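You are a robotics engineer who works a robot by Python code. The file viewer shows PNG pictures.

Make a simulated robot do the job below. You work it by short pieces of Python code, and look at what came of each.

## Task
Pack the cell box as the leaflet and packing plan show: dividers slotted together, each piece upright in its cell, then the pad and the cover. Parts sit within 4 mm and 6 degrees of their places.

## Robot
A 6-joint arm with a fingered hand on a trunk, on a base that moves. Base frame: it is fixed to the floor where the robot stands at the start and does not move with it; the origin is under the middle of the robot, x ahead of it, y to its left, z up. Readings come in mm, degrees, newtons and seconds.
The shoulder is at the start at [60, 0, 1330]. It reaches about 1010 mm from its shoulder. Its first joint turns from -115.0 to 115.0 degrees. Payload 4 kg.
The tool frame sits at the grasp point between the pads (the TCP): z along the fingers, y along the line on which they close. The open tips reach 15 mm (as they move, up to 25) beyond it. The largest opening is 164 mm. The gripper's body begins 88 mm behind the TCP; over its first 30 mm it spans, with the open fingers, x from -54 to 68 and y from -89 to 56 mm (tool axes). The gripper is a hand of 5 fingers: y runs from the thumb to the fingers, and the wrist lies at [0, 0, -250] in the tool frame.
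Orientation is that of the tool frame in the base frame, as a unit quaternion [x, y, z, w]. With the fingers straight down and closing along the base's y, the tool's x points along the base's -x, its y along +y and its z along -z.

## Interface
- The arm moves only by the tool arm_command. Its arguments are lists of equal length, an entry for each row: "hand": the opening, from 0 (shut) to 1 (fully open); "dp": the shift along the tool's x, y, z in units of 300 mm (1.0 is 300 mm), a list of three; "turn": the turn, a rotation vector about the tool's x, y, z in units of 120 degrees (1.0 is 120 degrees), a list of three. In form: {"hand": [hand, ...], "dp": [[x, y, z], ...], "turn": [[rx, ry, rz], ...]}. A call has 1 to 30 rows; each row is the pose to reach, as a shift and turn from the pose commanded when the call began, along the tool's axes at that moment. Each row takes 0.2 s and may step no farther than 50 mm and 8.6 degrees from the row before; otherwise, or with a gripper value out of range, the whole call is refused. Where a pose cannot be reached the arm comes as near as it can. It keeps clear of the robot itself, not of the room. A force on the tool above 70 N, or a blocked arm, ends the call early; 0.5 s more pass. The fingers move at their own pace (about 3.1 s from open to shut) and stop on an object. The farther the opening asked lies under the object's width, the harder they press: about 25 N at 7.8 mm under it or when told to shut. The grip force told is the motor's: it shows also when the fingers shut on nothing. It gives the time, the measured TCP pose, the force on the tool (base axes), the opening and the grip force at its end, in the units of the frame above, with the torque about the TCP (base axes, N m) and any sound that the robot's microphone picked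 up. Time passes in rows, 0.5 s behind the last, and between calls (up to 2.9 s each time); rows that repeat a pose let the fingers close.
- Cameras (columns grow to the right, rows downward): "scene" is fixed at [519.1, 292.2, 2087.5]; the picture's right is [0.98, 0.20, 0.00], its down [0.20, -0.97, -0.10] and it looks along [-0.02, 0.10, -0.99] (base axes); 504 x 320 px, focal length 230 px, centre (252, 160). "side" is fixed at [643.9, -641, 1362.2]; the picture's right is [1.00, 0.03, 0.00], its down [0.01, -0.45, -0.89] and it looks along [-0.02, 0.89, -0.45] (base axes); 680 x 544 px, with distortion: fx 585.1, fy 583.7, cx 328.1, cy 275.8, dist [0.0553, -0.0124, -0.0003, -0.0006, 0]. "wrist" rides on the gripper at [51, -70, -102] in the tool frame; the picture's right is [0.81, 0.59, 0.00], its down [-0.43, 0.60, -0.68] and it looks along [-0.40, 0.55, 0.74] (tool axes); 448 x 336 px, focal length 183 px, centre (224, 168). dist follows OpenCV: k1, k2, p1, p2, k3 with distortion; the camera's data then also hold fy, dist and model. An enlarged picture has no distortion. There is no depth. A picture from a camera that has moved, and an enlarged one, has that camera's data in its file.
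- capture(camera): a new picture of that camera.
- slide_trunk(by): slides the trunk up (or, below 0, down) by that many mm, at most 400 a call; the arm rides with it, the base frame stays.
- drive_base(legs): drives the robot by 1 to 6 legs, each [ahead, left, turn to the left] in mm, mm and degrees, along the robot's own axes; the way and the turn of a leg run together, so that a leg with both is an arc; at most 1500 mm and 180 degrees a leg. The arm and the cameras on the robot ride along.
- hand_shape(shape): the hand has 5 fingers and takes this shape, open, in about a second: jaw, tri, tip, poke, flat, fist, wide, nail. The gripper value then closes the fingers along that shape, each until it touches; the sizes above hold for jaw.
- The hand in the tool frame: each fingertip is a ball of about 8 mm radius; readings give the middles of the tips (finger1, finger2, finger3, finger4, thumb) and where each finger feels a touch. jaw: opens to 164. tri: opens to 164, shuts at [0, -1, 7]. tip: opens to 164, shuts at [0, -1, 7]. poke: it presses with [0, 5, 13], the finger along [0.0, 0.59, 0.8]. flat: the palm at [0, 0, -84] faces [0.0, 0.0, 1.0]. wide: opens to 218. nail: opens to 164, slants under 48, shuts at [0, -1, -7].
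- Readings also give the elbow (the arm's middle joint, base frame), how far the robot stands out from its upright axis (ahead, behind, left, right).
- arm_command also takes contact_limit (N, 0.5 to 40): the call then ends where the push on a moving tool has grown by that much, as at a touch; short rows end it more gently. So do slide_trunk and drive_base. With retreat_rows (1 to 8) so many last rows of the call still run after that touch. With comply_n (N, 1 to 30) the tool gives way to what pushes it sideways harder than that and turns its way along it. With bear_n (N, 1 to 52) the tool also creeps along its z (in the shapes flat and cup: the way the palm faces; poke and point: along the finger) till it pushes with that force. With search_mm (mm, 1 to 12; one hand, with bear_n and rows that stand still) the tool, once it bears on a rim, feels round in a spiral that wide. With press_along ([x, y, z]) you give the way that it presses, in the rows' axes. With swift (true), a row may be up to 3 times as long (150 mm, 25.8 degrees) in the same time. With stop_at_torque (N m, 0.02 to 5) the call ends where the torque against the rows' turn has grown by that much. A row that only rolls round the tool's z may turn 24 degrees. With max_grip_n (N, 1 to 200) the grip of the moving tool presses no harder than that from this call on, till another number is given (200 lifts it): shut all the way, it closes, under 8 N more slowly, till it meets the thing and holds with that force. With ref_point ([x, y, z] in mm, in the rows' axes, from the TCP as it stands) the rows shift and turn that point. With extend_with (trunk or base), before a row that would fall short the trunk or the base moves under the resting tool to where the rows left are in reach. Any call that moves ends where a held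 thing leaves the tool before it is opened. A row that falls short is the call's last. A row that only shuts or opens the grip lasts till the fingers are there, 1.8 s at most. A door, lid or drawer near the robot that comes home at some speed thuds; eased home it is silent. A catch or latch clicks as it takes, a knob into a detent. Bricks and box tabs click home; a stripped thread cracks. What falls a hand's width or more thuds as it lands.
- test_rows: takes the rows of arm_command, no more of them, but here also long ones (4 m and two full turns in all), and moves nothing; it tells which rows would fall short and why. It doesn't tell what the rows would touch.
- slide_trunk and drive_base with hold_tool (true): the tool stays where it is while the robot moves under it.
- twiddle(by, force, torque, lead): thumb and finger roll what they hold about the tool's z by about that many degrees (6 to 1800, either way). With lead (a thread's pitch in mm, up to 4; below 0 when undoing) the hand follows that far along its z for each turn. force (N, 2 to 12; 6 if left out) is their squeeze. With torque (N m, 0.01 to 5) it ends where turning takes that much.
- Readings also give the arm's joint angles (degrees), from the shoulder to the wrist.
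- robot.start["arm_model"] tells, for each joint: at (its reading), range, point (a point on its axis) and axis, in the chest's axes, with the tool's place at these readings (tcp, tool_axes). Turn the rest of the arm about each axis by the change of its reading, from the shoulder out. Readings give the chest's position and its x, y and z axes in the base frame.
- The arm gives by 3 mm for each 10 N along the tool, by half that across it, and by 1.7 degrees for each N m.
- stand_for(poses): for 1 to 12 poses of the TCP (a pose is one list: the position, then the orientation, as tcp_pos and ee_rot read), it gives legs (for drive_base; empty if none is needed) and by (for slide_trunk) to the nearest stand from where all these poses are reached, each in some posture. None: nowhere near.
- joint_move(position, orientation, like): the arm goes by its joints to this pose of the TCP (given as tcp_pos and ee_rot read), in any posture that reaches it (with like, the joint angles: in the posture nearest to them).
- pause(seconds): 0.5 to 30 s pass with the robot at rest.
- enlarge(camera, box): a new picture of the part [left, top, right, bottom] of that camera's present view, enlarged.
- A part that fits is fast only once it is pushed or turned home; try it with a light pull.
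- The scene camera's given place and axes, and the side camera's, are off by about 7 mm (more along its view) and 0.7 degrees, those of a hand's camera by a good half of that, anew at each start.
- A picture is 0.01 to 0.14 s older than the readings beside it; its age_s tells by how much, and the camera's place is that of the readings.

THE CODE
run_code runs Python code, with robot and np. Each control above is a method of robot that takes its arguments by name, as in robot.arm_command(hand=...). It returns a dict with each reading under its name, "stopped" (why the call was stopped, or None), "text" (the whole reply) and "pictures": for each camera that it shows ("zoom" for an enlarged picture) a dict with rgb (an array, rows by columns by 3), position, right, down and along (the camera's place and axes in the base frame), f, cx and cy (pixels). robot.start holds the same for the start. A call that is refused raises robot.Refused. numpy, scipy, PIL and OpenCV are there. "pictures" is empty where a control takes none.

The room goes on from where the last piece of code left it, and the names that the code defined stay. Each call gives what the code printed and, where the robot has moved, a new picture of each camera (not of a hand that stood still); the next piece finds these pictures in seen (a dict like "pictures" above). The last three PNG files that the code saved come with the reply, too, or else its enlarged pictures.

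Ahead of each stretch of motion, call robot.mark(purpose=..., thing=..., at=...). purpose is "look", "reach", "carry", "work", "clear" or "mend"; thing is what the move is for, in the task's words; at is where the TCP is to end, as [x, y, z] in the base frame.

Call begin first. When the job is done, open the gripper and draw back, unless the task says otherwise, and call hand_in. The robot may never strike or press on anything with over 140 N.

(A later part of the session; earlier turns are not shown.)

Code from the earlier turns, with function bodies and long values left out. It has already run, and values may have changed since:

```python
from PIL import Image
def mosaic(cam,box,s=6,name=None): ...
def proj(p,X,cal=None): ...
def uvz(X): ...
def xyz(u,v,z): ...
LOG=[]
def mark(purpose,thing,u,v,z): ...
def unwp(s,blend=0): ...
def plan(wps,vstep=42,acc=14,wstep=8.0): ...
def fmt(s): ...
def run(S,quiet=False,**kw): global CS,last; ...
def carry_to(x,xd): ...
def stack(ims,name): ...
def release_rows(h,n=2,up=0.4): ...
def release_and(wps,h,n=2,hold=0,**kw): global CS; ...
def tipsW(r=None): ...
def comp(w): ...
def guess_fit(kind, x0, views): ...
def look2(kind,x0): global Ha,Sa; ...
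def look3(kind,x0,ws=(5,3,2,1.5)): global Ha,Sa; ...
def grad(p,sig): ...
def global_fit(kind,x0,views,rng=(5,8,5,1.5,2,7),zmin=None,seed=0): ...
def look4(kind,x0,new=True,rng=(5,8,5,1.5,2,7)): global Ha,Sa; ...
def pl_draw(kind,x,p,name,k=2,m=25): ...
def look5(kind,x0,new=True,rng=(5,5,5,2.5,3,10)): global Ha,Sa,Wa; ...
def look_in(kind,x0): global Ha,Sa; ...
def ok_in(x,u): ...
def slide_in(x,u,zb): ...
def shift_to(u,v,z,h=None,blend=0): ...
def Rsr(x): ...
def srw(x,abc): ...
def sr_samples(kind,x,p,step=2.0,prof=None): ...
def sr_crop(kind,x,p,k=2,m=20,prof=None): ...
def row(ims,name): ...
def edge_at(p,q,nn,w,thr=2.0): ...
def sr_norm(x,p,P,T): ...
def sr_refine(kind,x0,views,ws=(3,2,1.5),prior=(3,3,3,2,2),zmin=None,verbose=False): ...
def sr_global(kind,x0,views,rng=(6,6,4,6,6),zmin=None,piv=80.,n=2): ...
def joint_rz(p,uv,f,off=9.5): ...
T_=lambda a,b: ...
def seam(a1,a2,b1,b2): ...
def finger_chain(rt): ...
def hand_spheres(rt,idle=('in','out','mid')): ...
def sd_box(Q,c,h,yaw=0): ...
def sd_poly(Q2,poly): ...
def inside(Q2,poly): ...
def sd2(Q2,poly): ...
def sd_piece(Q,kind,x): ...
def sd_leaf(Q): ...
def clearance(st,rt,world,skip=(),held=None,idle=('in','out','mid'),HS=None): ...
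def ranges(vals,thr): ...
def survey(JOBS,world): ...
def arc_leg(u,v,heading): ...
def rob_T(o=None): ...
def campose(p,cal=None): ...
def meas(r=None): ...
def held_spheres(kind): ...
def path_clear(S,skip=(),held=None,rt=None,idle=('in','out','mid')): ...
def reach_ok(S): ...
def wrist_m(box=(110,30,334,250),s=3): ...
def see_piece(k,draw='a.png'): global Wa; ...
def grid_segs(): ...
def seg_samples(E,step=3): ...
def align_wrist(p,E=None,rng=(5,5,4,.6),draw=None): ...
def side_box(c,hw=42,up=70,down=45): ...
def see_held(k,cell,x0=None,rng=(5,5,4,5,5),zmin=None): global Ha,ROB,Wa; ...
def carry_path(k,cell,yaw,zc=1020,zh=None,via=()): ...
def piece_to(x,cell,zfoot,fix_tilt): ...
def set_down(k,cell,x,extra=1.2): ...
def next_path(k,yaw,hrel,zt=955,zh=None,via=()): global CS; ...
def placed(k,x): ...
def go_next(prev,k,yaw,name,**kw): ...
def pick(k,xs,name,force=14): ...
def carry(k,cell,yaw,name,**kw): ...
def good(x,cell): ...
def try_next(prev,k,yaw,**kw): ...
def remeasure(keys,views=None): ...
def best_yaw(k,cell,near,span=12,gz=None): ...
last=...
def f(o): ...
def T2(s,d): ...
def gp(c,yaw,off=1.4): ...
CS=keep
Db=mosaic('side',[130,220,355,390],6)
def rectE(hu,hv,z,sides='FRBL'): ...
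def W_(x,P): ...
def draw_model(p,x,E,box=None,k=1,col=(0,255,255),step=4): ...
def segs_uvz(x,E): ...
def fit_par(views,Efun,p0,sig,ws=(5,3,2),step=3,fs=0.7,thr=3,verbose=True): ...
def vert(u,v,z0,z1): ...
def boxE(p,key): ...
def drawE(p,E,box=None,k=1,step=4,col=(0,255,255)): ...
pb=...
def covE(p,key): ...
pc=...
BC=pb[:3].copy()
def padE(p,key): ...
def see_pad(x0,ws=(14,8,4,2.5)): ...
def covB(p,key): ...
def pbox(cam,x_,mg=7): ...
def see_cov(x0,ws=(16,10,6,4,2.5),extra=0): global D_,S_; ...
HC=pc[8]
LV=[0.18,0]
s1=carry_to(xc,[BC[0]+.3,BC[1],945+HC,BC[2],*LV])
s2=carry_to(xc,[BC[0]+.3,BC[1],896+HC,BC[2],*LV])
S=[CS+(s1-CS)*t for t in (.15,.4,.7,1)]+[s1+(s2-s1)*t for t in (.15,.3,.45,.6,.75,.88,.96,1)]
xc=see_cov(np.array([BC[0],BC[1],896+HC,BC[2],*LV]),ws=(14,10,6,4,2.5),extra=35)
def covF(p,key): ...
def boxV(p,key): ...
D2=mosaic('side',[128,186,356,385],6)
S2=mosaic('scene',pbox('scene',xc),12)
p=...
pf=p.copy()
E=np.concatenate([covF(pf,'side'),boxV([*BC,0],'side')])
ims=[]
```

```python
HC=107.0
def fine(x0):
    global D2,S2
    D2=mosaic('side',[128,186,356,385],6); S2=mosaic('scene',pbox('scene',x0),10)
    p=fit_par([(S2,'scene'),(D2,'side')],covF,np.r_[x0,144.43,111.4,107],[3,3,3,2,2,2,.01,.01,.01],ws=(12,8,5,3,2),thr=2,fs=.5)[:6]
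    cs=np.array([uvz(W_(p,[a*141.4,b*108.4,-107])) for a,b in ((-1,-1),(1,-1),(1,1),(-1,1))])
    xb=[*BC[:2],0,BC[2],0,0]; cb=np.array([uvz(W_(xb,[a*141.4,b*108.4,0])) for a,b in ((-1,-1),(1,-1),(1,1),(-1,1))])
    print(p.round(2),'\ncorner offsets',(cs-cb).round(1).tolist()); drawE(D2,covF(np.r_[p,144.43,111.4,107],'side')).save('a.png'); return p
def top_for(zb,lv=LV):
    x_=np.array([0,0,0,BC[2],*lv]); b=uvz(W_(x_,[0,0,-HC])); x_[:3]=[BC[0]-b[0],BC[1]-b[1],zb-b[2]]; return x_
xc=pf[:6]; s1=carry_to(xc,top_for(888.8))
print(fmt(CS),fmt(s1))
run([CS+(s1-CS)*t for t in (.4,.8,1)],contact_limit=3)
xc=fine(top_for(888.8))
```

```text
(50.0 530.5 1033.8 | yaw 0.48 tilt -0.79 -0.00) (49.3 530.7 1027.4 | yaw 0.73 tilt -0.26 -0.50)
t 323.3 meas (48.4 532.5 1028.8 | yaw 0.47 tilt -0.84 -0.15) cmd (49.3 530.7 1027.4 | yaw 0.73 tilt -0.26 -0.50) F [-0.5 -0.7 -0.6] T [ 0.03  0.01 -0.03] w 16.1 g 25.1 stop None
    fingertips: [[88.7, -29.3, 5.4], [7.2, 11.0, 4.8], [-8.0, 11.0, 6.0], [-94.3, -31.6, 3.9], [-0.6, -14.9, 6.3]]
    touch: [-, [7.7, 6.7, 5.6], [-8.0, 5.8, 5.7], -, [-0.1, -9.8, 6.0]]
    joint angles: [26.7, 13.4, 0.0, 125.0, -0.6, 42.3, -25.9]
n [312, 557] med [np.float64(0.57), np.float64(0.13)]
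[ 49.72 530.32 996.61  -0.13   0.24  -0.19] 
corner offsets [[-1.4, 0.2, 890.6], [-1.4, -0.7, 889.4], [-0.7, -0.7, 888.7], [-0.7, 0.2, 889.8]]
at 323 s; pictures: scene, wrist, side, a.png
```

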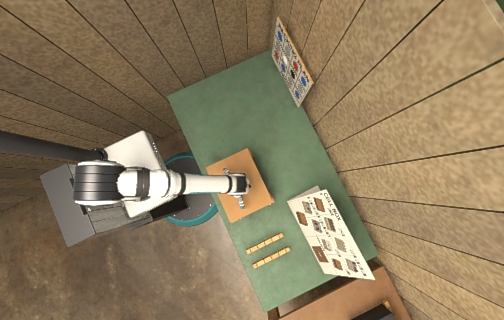

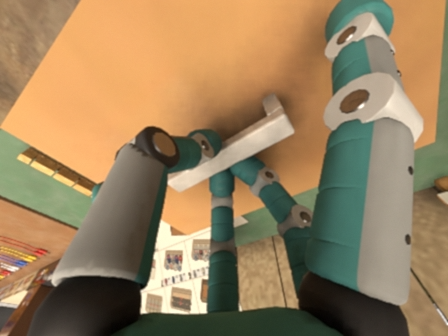

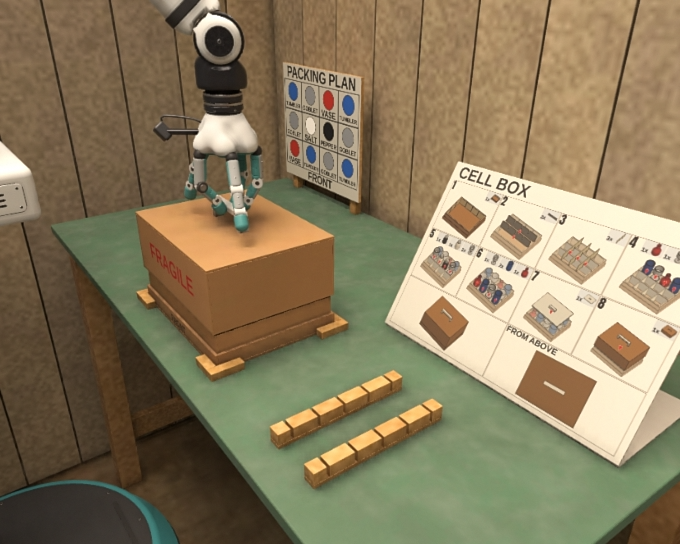

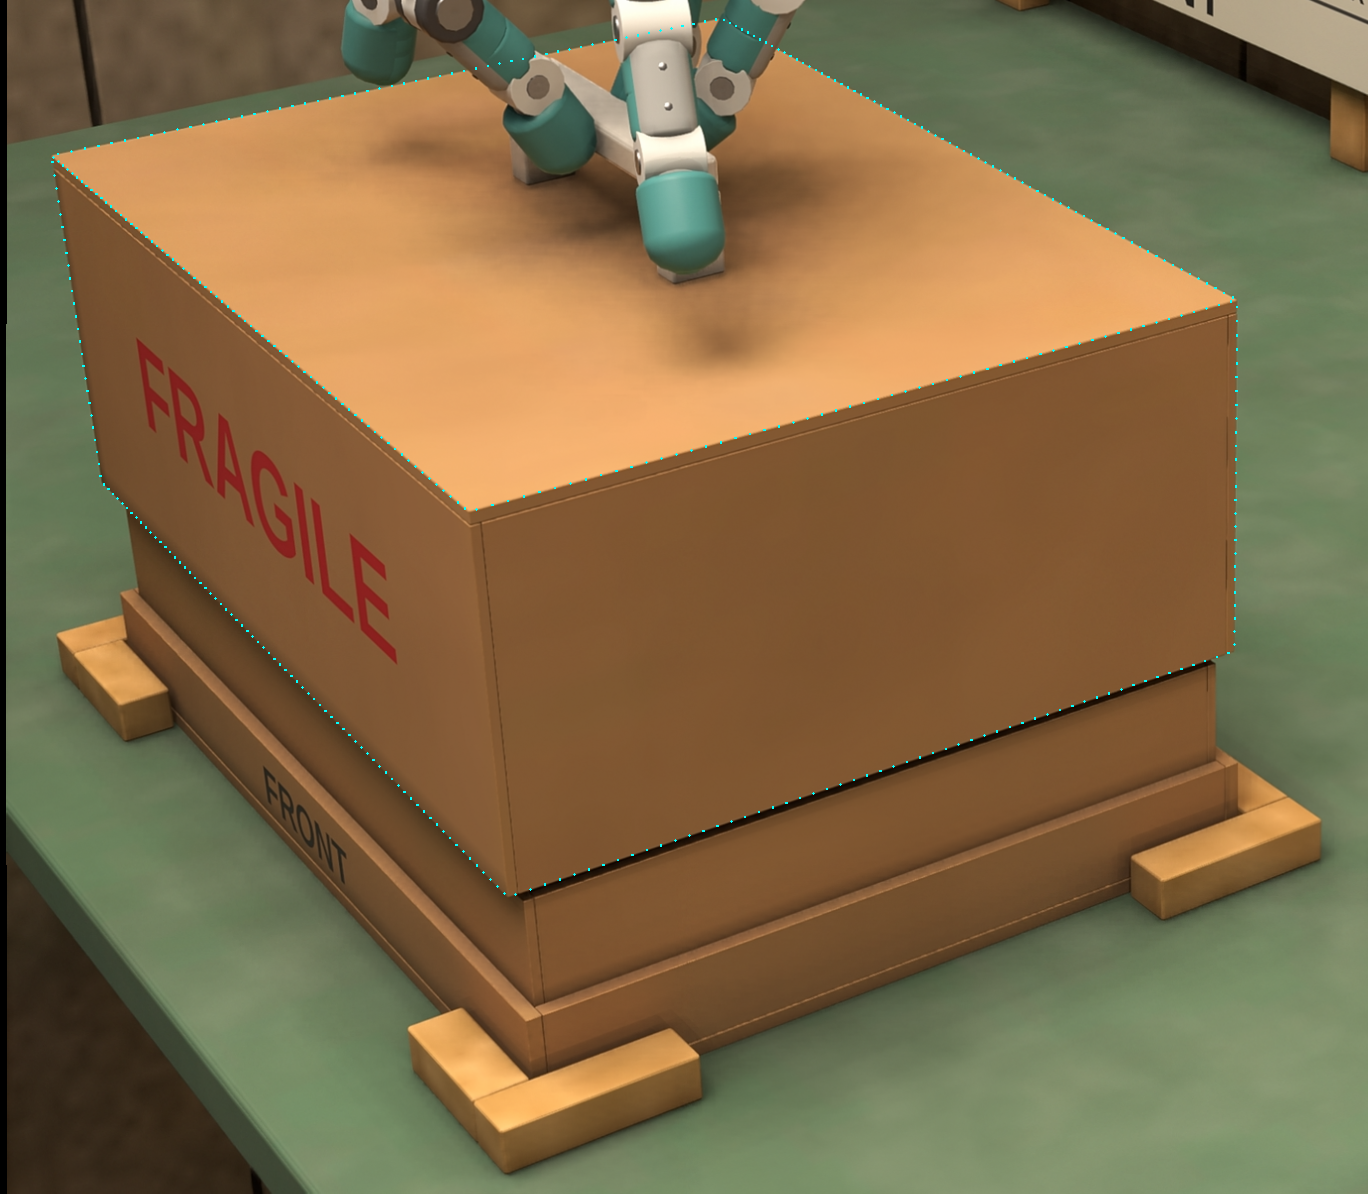

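```python
dlt=xyz(0.9,0.2,0); s1=CS.copy(); s1[:3]+=dlt; s1[3]+=0.15
S=[]
for a,dz in ((.7,-1),(1,-2.5),(1,-5),(1,-8),(1,-11)):
    s=CS+(s1-CS)*a; s[2]=CS[2]+dz; S.append(s)
run(S,contact_limit=2.5)
xc=fine(top_for(878.6))
```

```text
t 324.7 meas (50.2 531.5 1019.0 | yaw 0.78 tilt -0.69 -0.19) cmd (50.2 530.9 1016.4 | yaw 0.88 tilt -0.26 -0.50) F [-0.4  0.  -1.9] T [-0.05  0.01  0.  ] w 16.1 g 25.1 stop None
    fingertips: [[88.7, -29.3, 5.4], [7.2, 11.0, 4.8], [-8.0, 11.0, 6.0], [-94.3, -31.6, 3.9], [-0.6, -14.9, 6.3]]
    touch: [-, [7.9, 6.2, 4.8], [-8.0, 6.0, 5.9], -, [0.0, -9.8, 6.3]]
    joint angles: [26.8, 14.6, 0.0, 125.3, -0.7, 40.6, -26.2]
n [311, 552] med [np.float64(0.83), np.float64(0.12)]
[ 50.43 530.54 985.84   0.23   0.12  -0.02] 
corner offsets [[0.2, -0.2, 879.2], [0.2, 0.7, 878.6], [-0.5, 0.7, 878.5], [-0.5, -0.2, 879.1]]
at 325 s; pictures: scene, wrist, side, a.png
```

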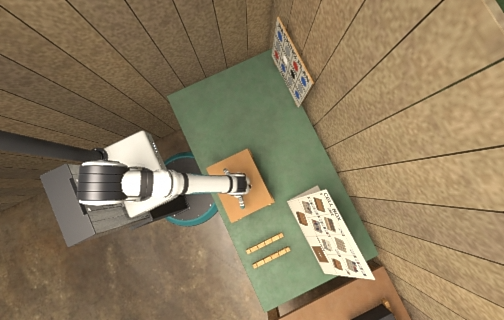

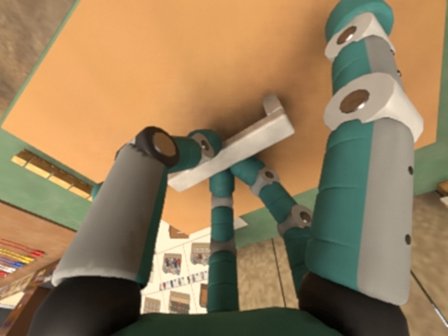

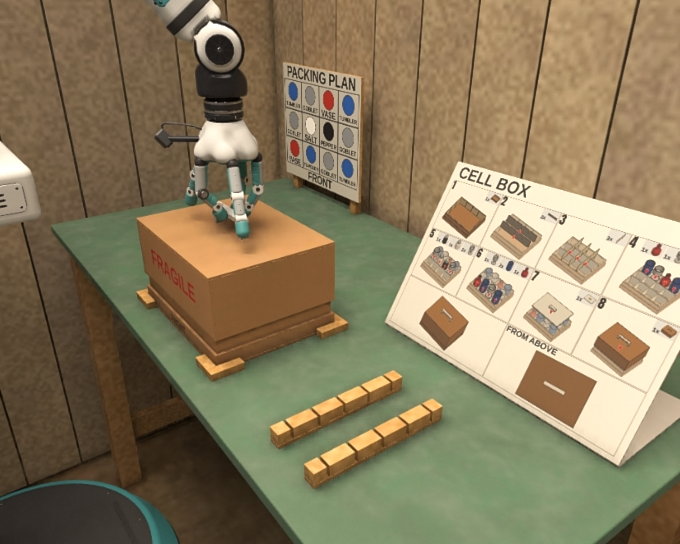

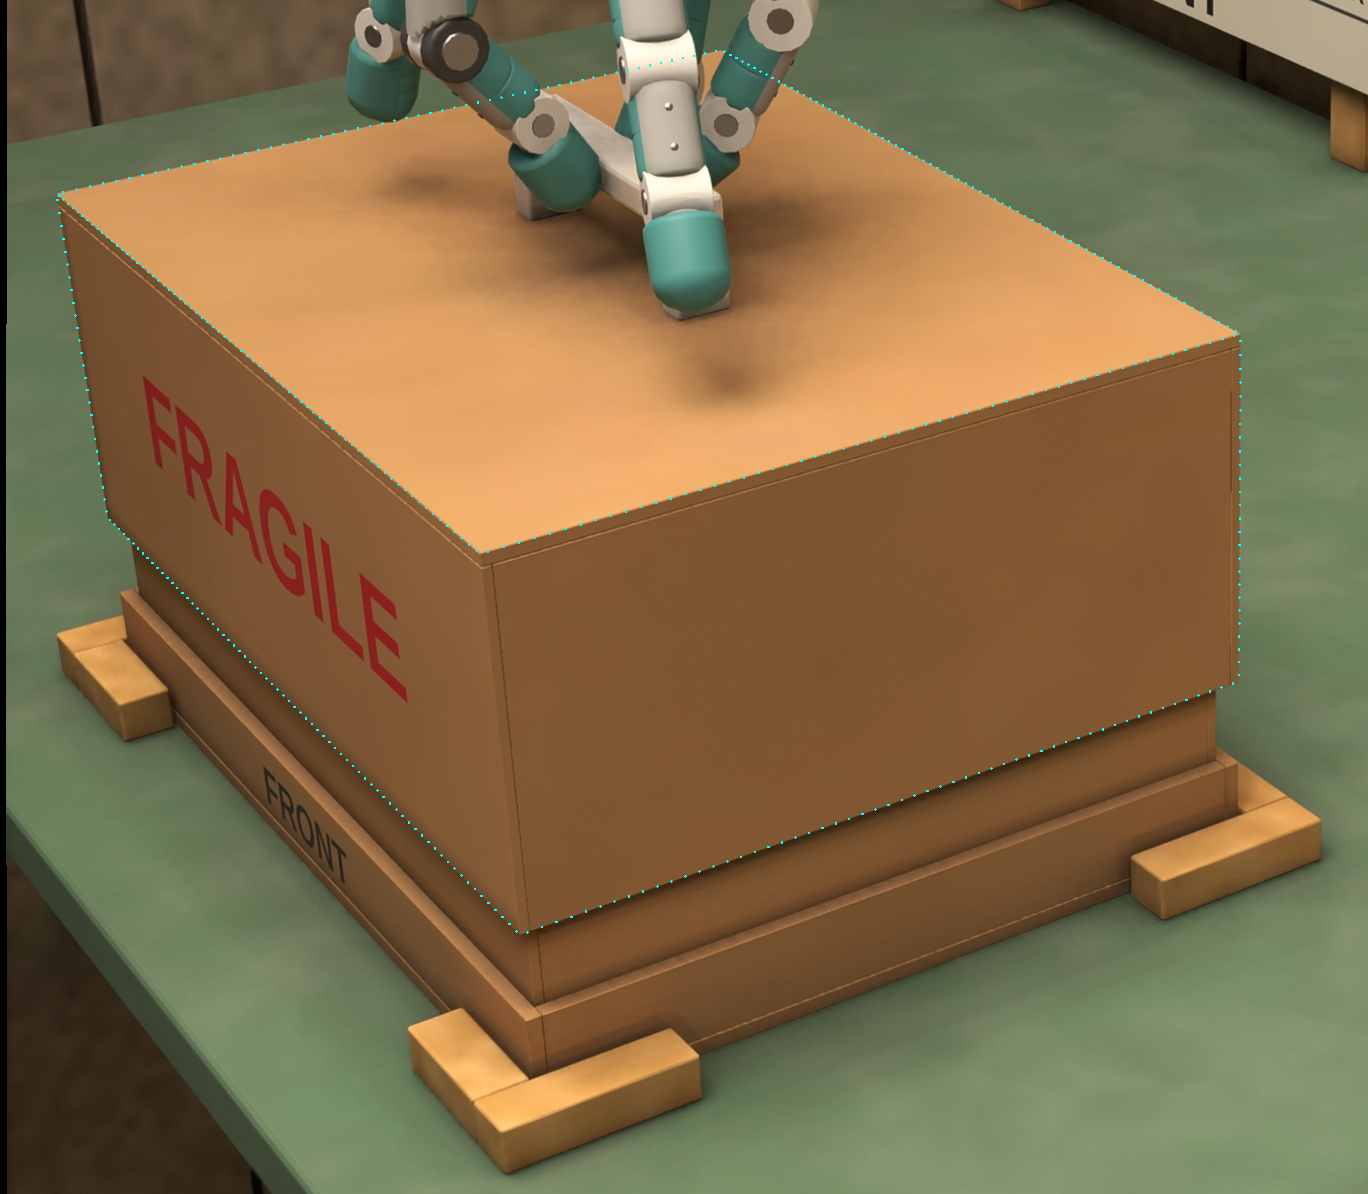

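```python
S=[]
for dz in (3,7.5,12.5,17,21,24,26,27.3,28.3):
    s=CS.copy(); s[2]-=dz; s[3]-=0.1*min(1,dz/10); S.append(s)
mark('carry','cover',BC[0],BC[1]+1.5,992)
run(S,contact_limit=5)
xc=fine(top_for(852.6))
```

```text
t 327.0 meas (49.5 532.5 992.3 | yaw 0.78 tilt -0.61 -0.20) cmd (49.5 532.5 992.3 | yaw 0.78 tilt -0.61 -0.20) F [-0.6  0.1 -1.3] T [-0.01 -0.02 -0.03] w 17.4 g 25.2 stop stopped in row 9: the force on the tool changed by as much as was asked; the commanded pose now lies on the row's line, as far along as the tool got
    fingertips: [[88.7, -29.3, 5.4], [7.2, 11.0, 4.8], [-8.0, 11.0, 6.0], [-95.3, -31.3, 3.0], [0.7, -15.0, 5.2]]
    touch: [-, [8.3, 5.6, 5.4], [-8.2, 5.9, 6.1], -, [-0.1, -10.6, 4.5]]
    joint angles: [26.8, 17.8, 0.0, 125.9, -0.7, 36.8, -26.2]
    stopped in row 9: the force on the tool changed by as much as was asked; the commanded pose now lies on the row's line, as far along as the tool got
n [310, 531] med [np.float64(0.43), np.float64(0.16)]
[ 50.09 529.56 960.11   0.24   0.    -0.1 ] 
corner offsets [[0.1, -1.3, 853.3], [0.1, -0.4, 853.3], [-0.6, -0.4, 852.9], [-0.6, -1.3, 852.9]]
at 327 s; pictures: scene, wrist, side, a.png
```

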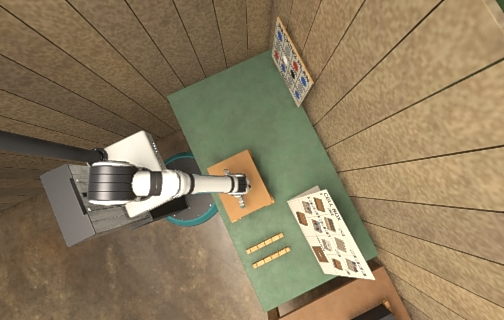

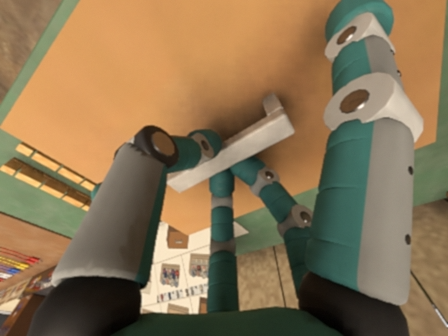

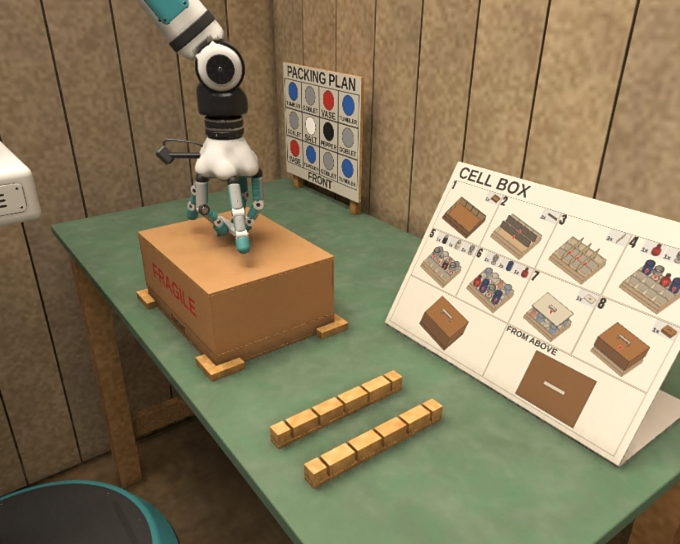

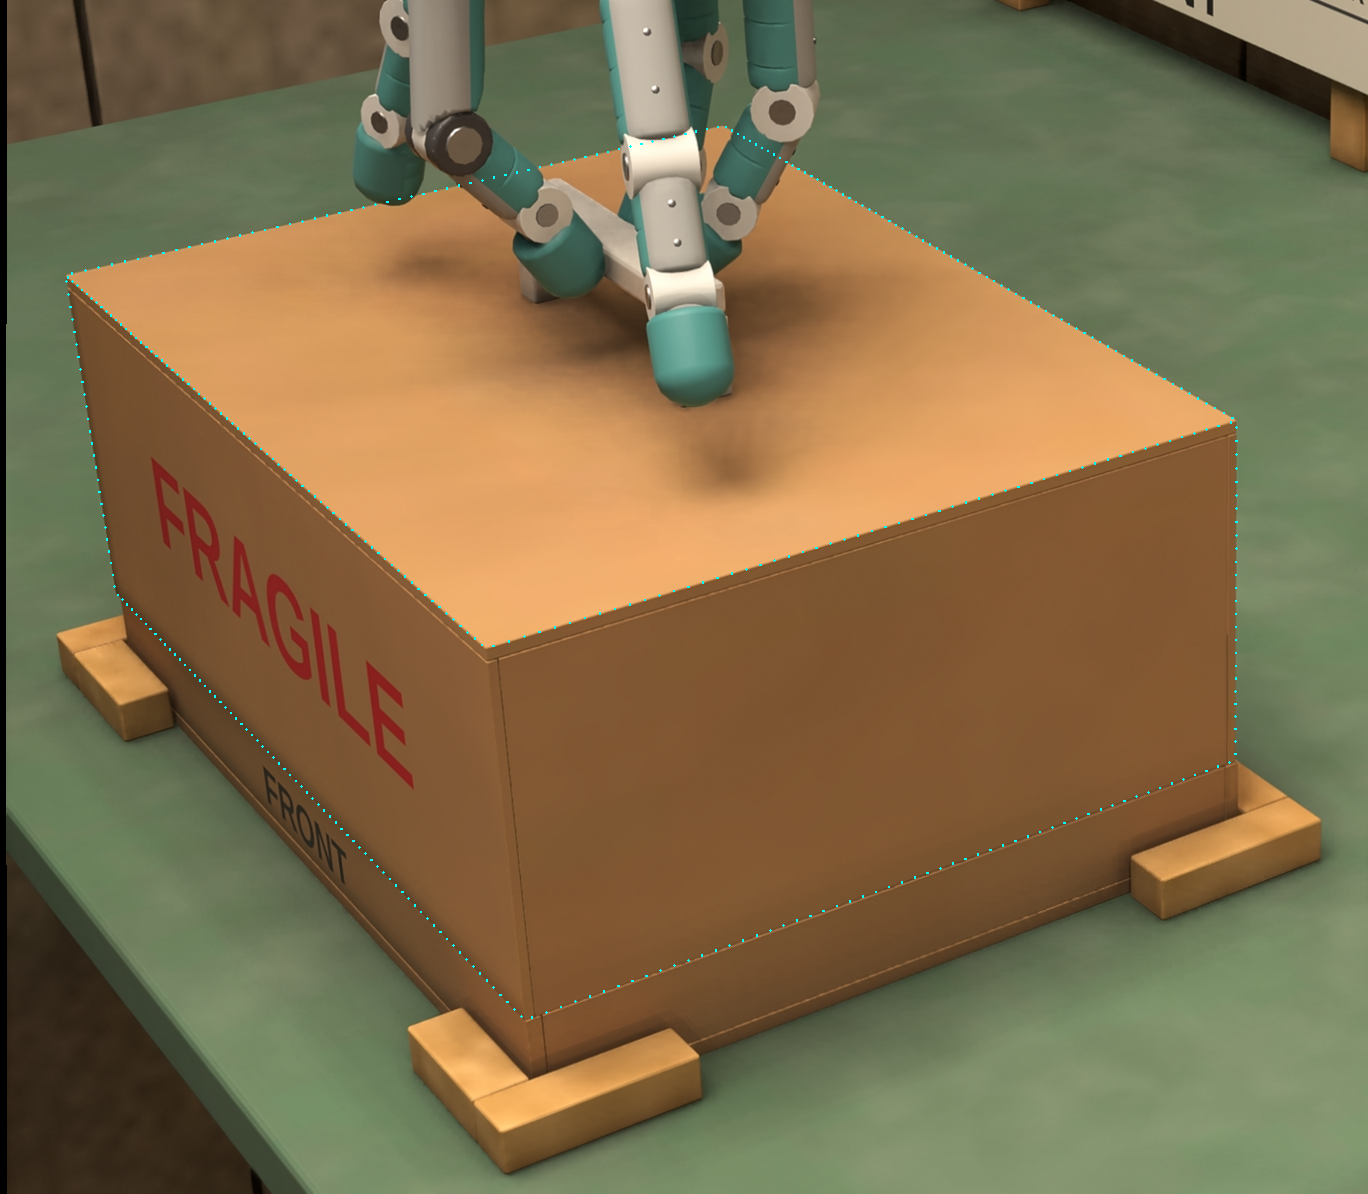

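```python
CS[:3]-=rob_T()[0]@CS[:3]+rob_T()[1]-CS[:3] if False else 0
cu=uvz(CS[:3]); u0=unwp(CS)
wps=[(cu[0],cu[1],1070,u0[3],0.36,(45,60)),(-90,500,1130,u0[3],0.7)]
S0_=release_rows(0.24,2); keep=CS.copy(); CS=S0_[-1].copy(); S=plan(wps); CS=keep
for s in np.vstack([S0_,S]): print(fmt(s),round(s[4],2))
rk=reach_ok(np.vstack([S0_,S])); print(rk); assert rk.startswith('every')
mark('clear','cover',-90,500,1130)
release_and(wps,0.24)
```

```text
(49.5 532.5 992.7 | yaw 0.78 tilt -0.61 -0.20) 0.24
(49.5 532.5 993.1 | yaw 0.78 tilt -0.61 -0.20) 0.24
(49.5 532.5 1000.2 | yaw 0.78 tilt -0.56 -0.18) 0.25
(49.5 532.5 1020.3 | yaw 0.78 tilt -0.40 -0.13) 0.28
(45.2 531.5 1048.6 | yaw 0.78 tilt -0.19 -0.06) 0.33
(29.9 528.0 1071.3 | yaw 0.78 tilt -0.06 -0.02) 0.4
(8.4 522.9 1087.0 | yaw 0.78 tilt -0.01 -0.00) 0.46
(-16.8 517.1 1098.5 | yaw 0.78 tilt 0.00 0.00) 0.52
(-42.1 511.2 1109.4 | yaw 0.78 tilt 0.00 0.00) 0.58
(-62.8 506.3 1118.3 | yaw 0.78 tilt 0.00 0.00) 0.63
(-77.7 502.9 1124.7 | yaw 0.78 tilt 0.00 0.00) 0.67
(-86.8 500.8 1128.6 | yaw 0.78 tilt 0.00 0.00) 0.69
(-90.0 500.0 1130.0 | yaw 0.78 tilt 0.00 0.00) 0.7
every row is in reach
t 331.2 meas (-89.6 499.3 1130.8 | yaw 0.73 tilt 0.11 -0.07) cmd (-90.0 500.0 1130.0 | yaw 0.78 tilt 0.00 0.00) F [ 0.7 -0.1 -0.2] T [-0.    0.01  0.01] w 99.0 g 0.0 stop None
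    fingertips: [[113.1, -36.2, -10.9], [34.1, 46.1, 7.0], [-34.3, 45.8, 7.1], [-113.0, -36.6, -10.9], [-0.3, -57.2, 7.0]]
    joint angles: [8.2, -8.7, 0.0, 132.9, 0.0, 55.7, -8.1]
at 331 s; pictures: scene, wrist, side
```

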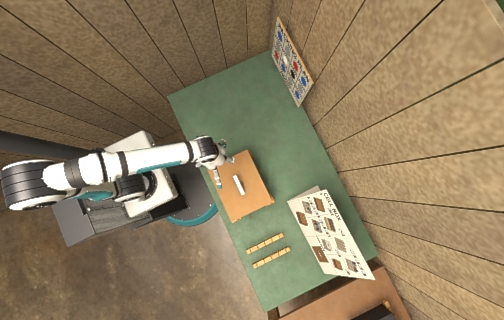

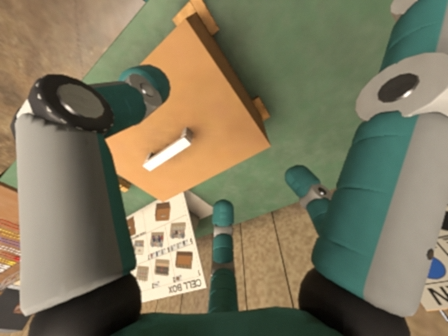

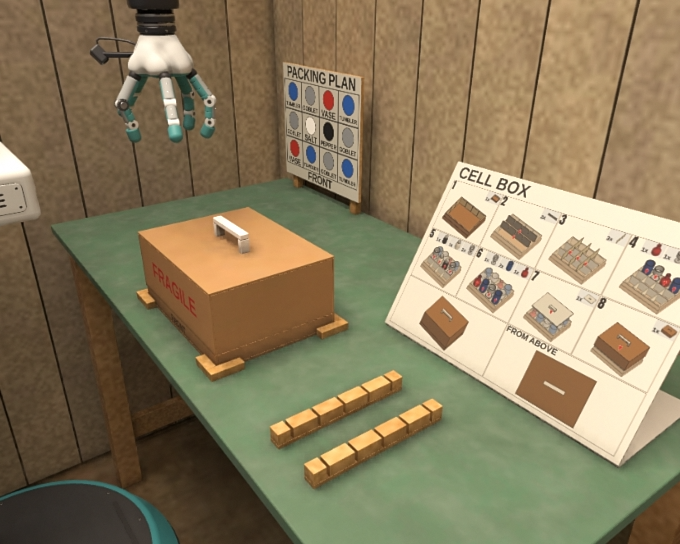

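```python
xc=fine(top_for(852.6))
now={c:robot.capture(camera=c)['pictures'][c]['rgb'] for c in ('scene','side')}
st=robot.start['pictures']
row([Image.fromarray(st['side']['rgb']),Image.fromarray(now['side'])],'b.png')
row([Image.fromarray(a).resize((882,560),Image.BICUBIC) for a in (st['scene']['rgb'],now['scene'])],'c.png')
print([ (round(l['time']),l.get('sound') or l.get('sounds')) for l in LOG if l.get('sound') or l.get('sounds')])
print(list(last.keys()))
```

```text
n [304, 555] med [np.float64(0.46), np.float64(0.16)]
[ 49.95 529.52 960.08   0.25   0.01  -0.09] 
corner offsets [[-0.1, -1.4, 853.3], [-0.1, -0.4, 853.2], [-0.8, -0.4, 852.9], [-0.8, -1.4, 852.9]]
[]
['stopped', 'text', 'time', 'tcp_pos', 'ee_rot', 'force', 'ft_torque', 'width', 'grasp_force', 'shape', 'fingertips', 'joint angles', 'elbow', "joints allow a turn about the tool's z of", 'trunk travel left (down, up)', 'robot x, y, heading', 'stands out', 'chest position', 'chest axes', 'pictures']
at 331 s; pictures: a.png, b.png, c.png
```

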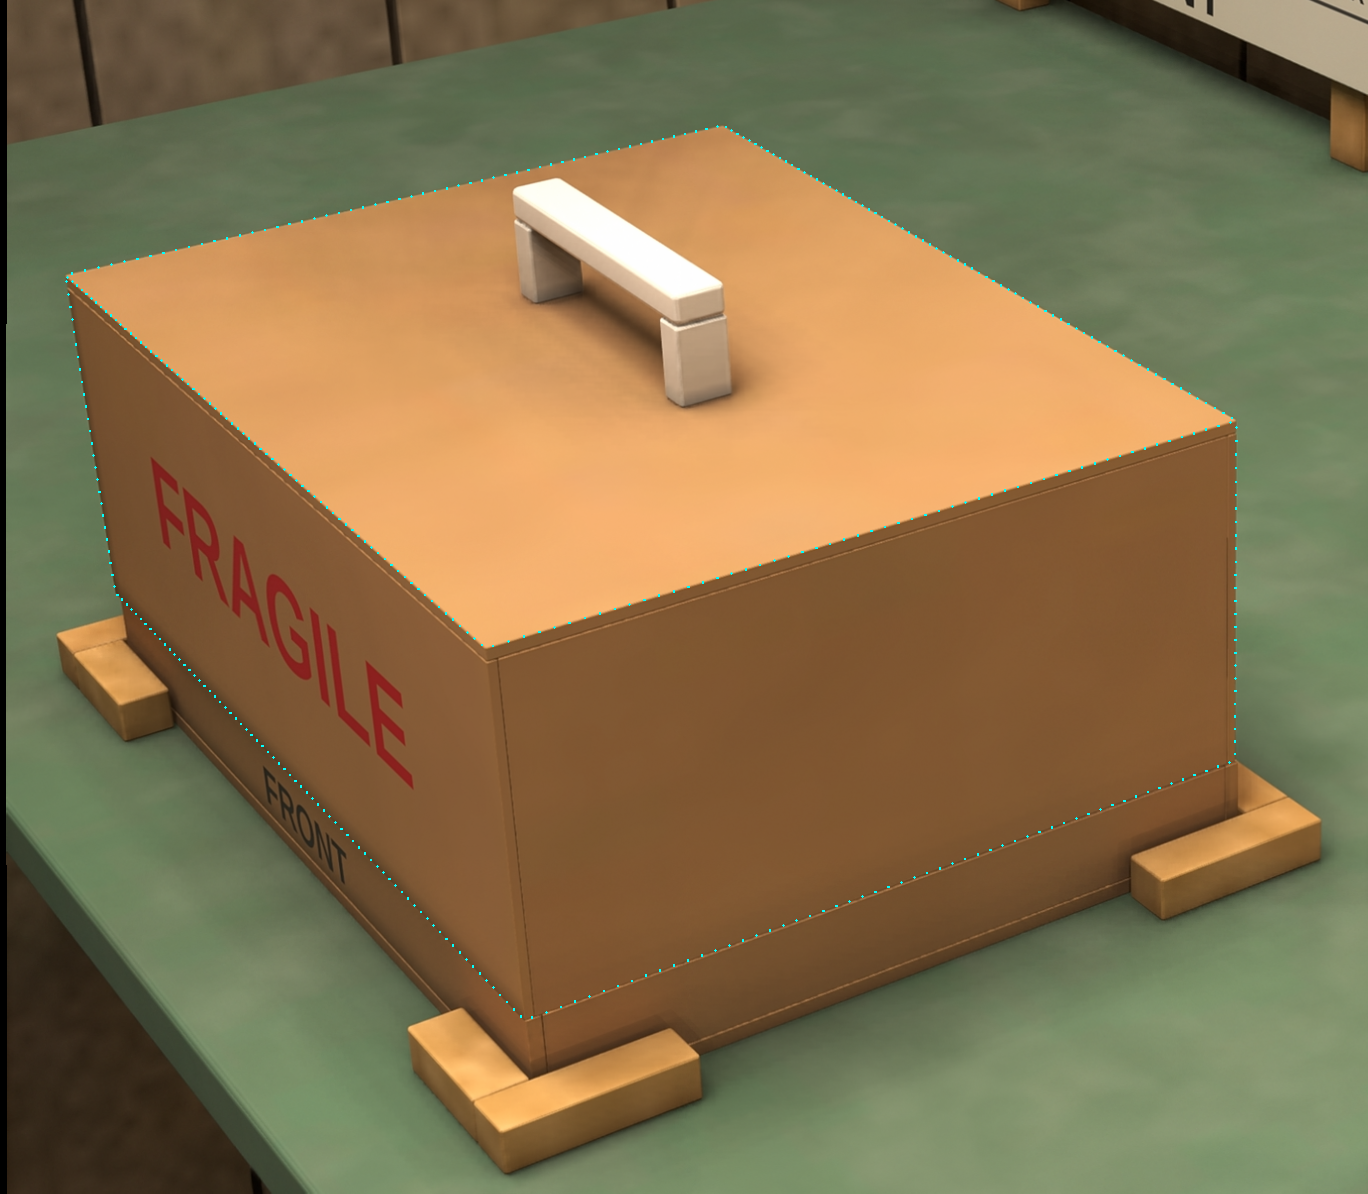

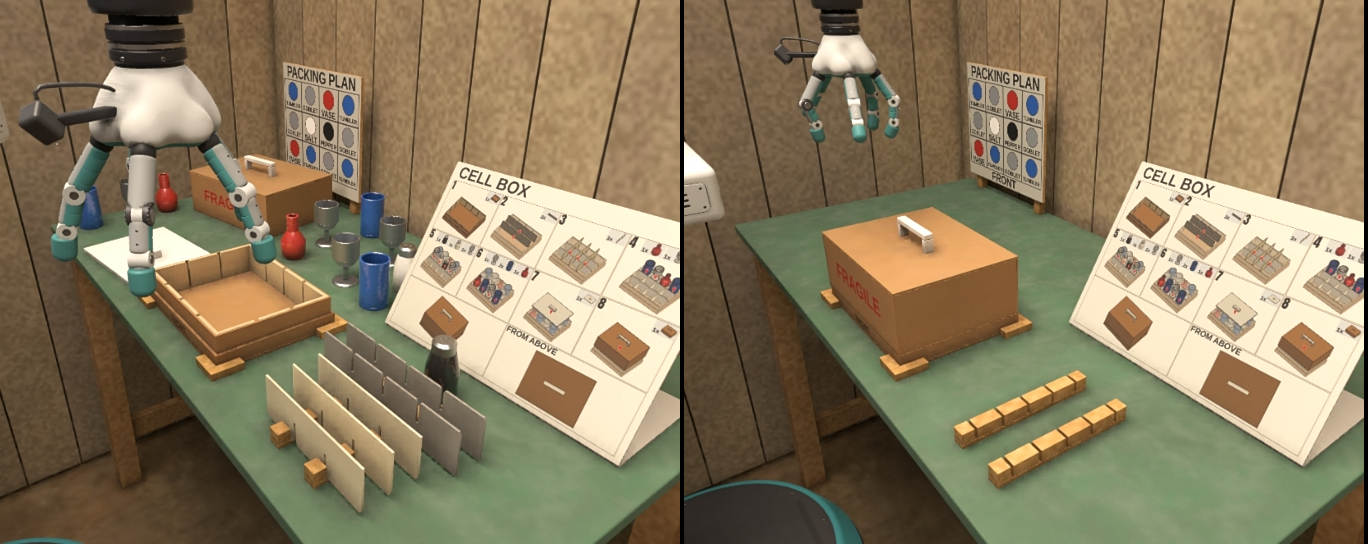

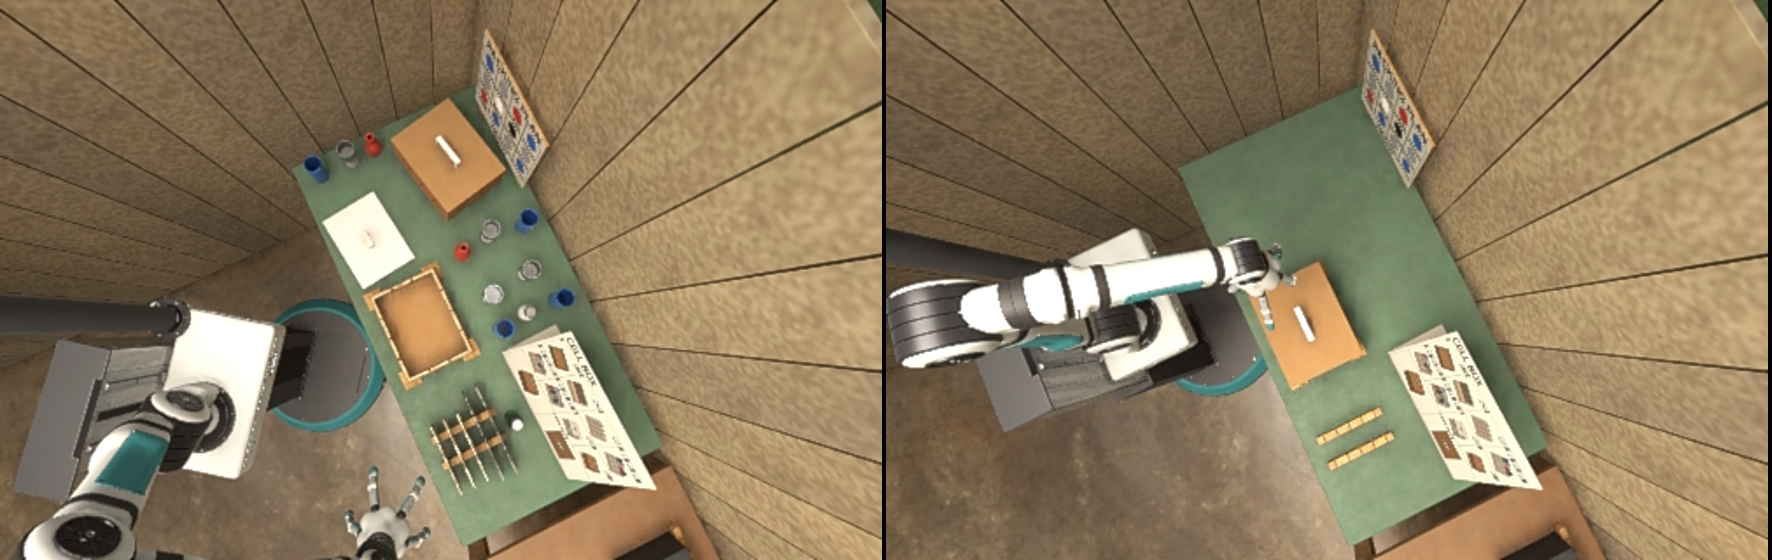

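Request:
hand_in()

```text
Handed in.
```

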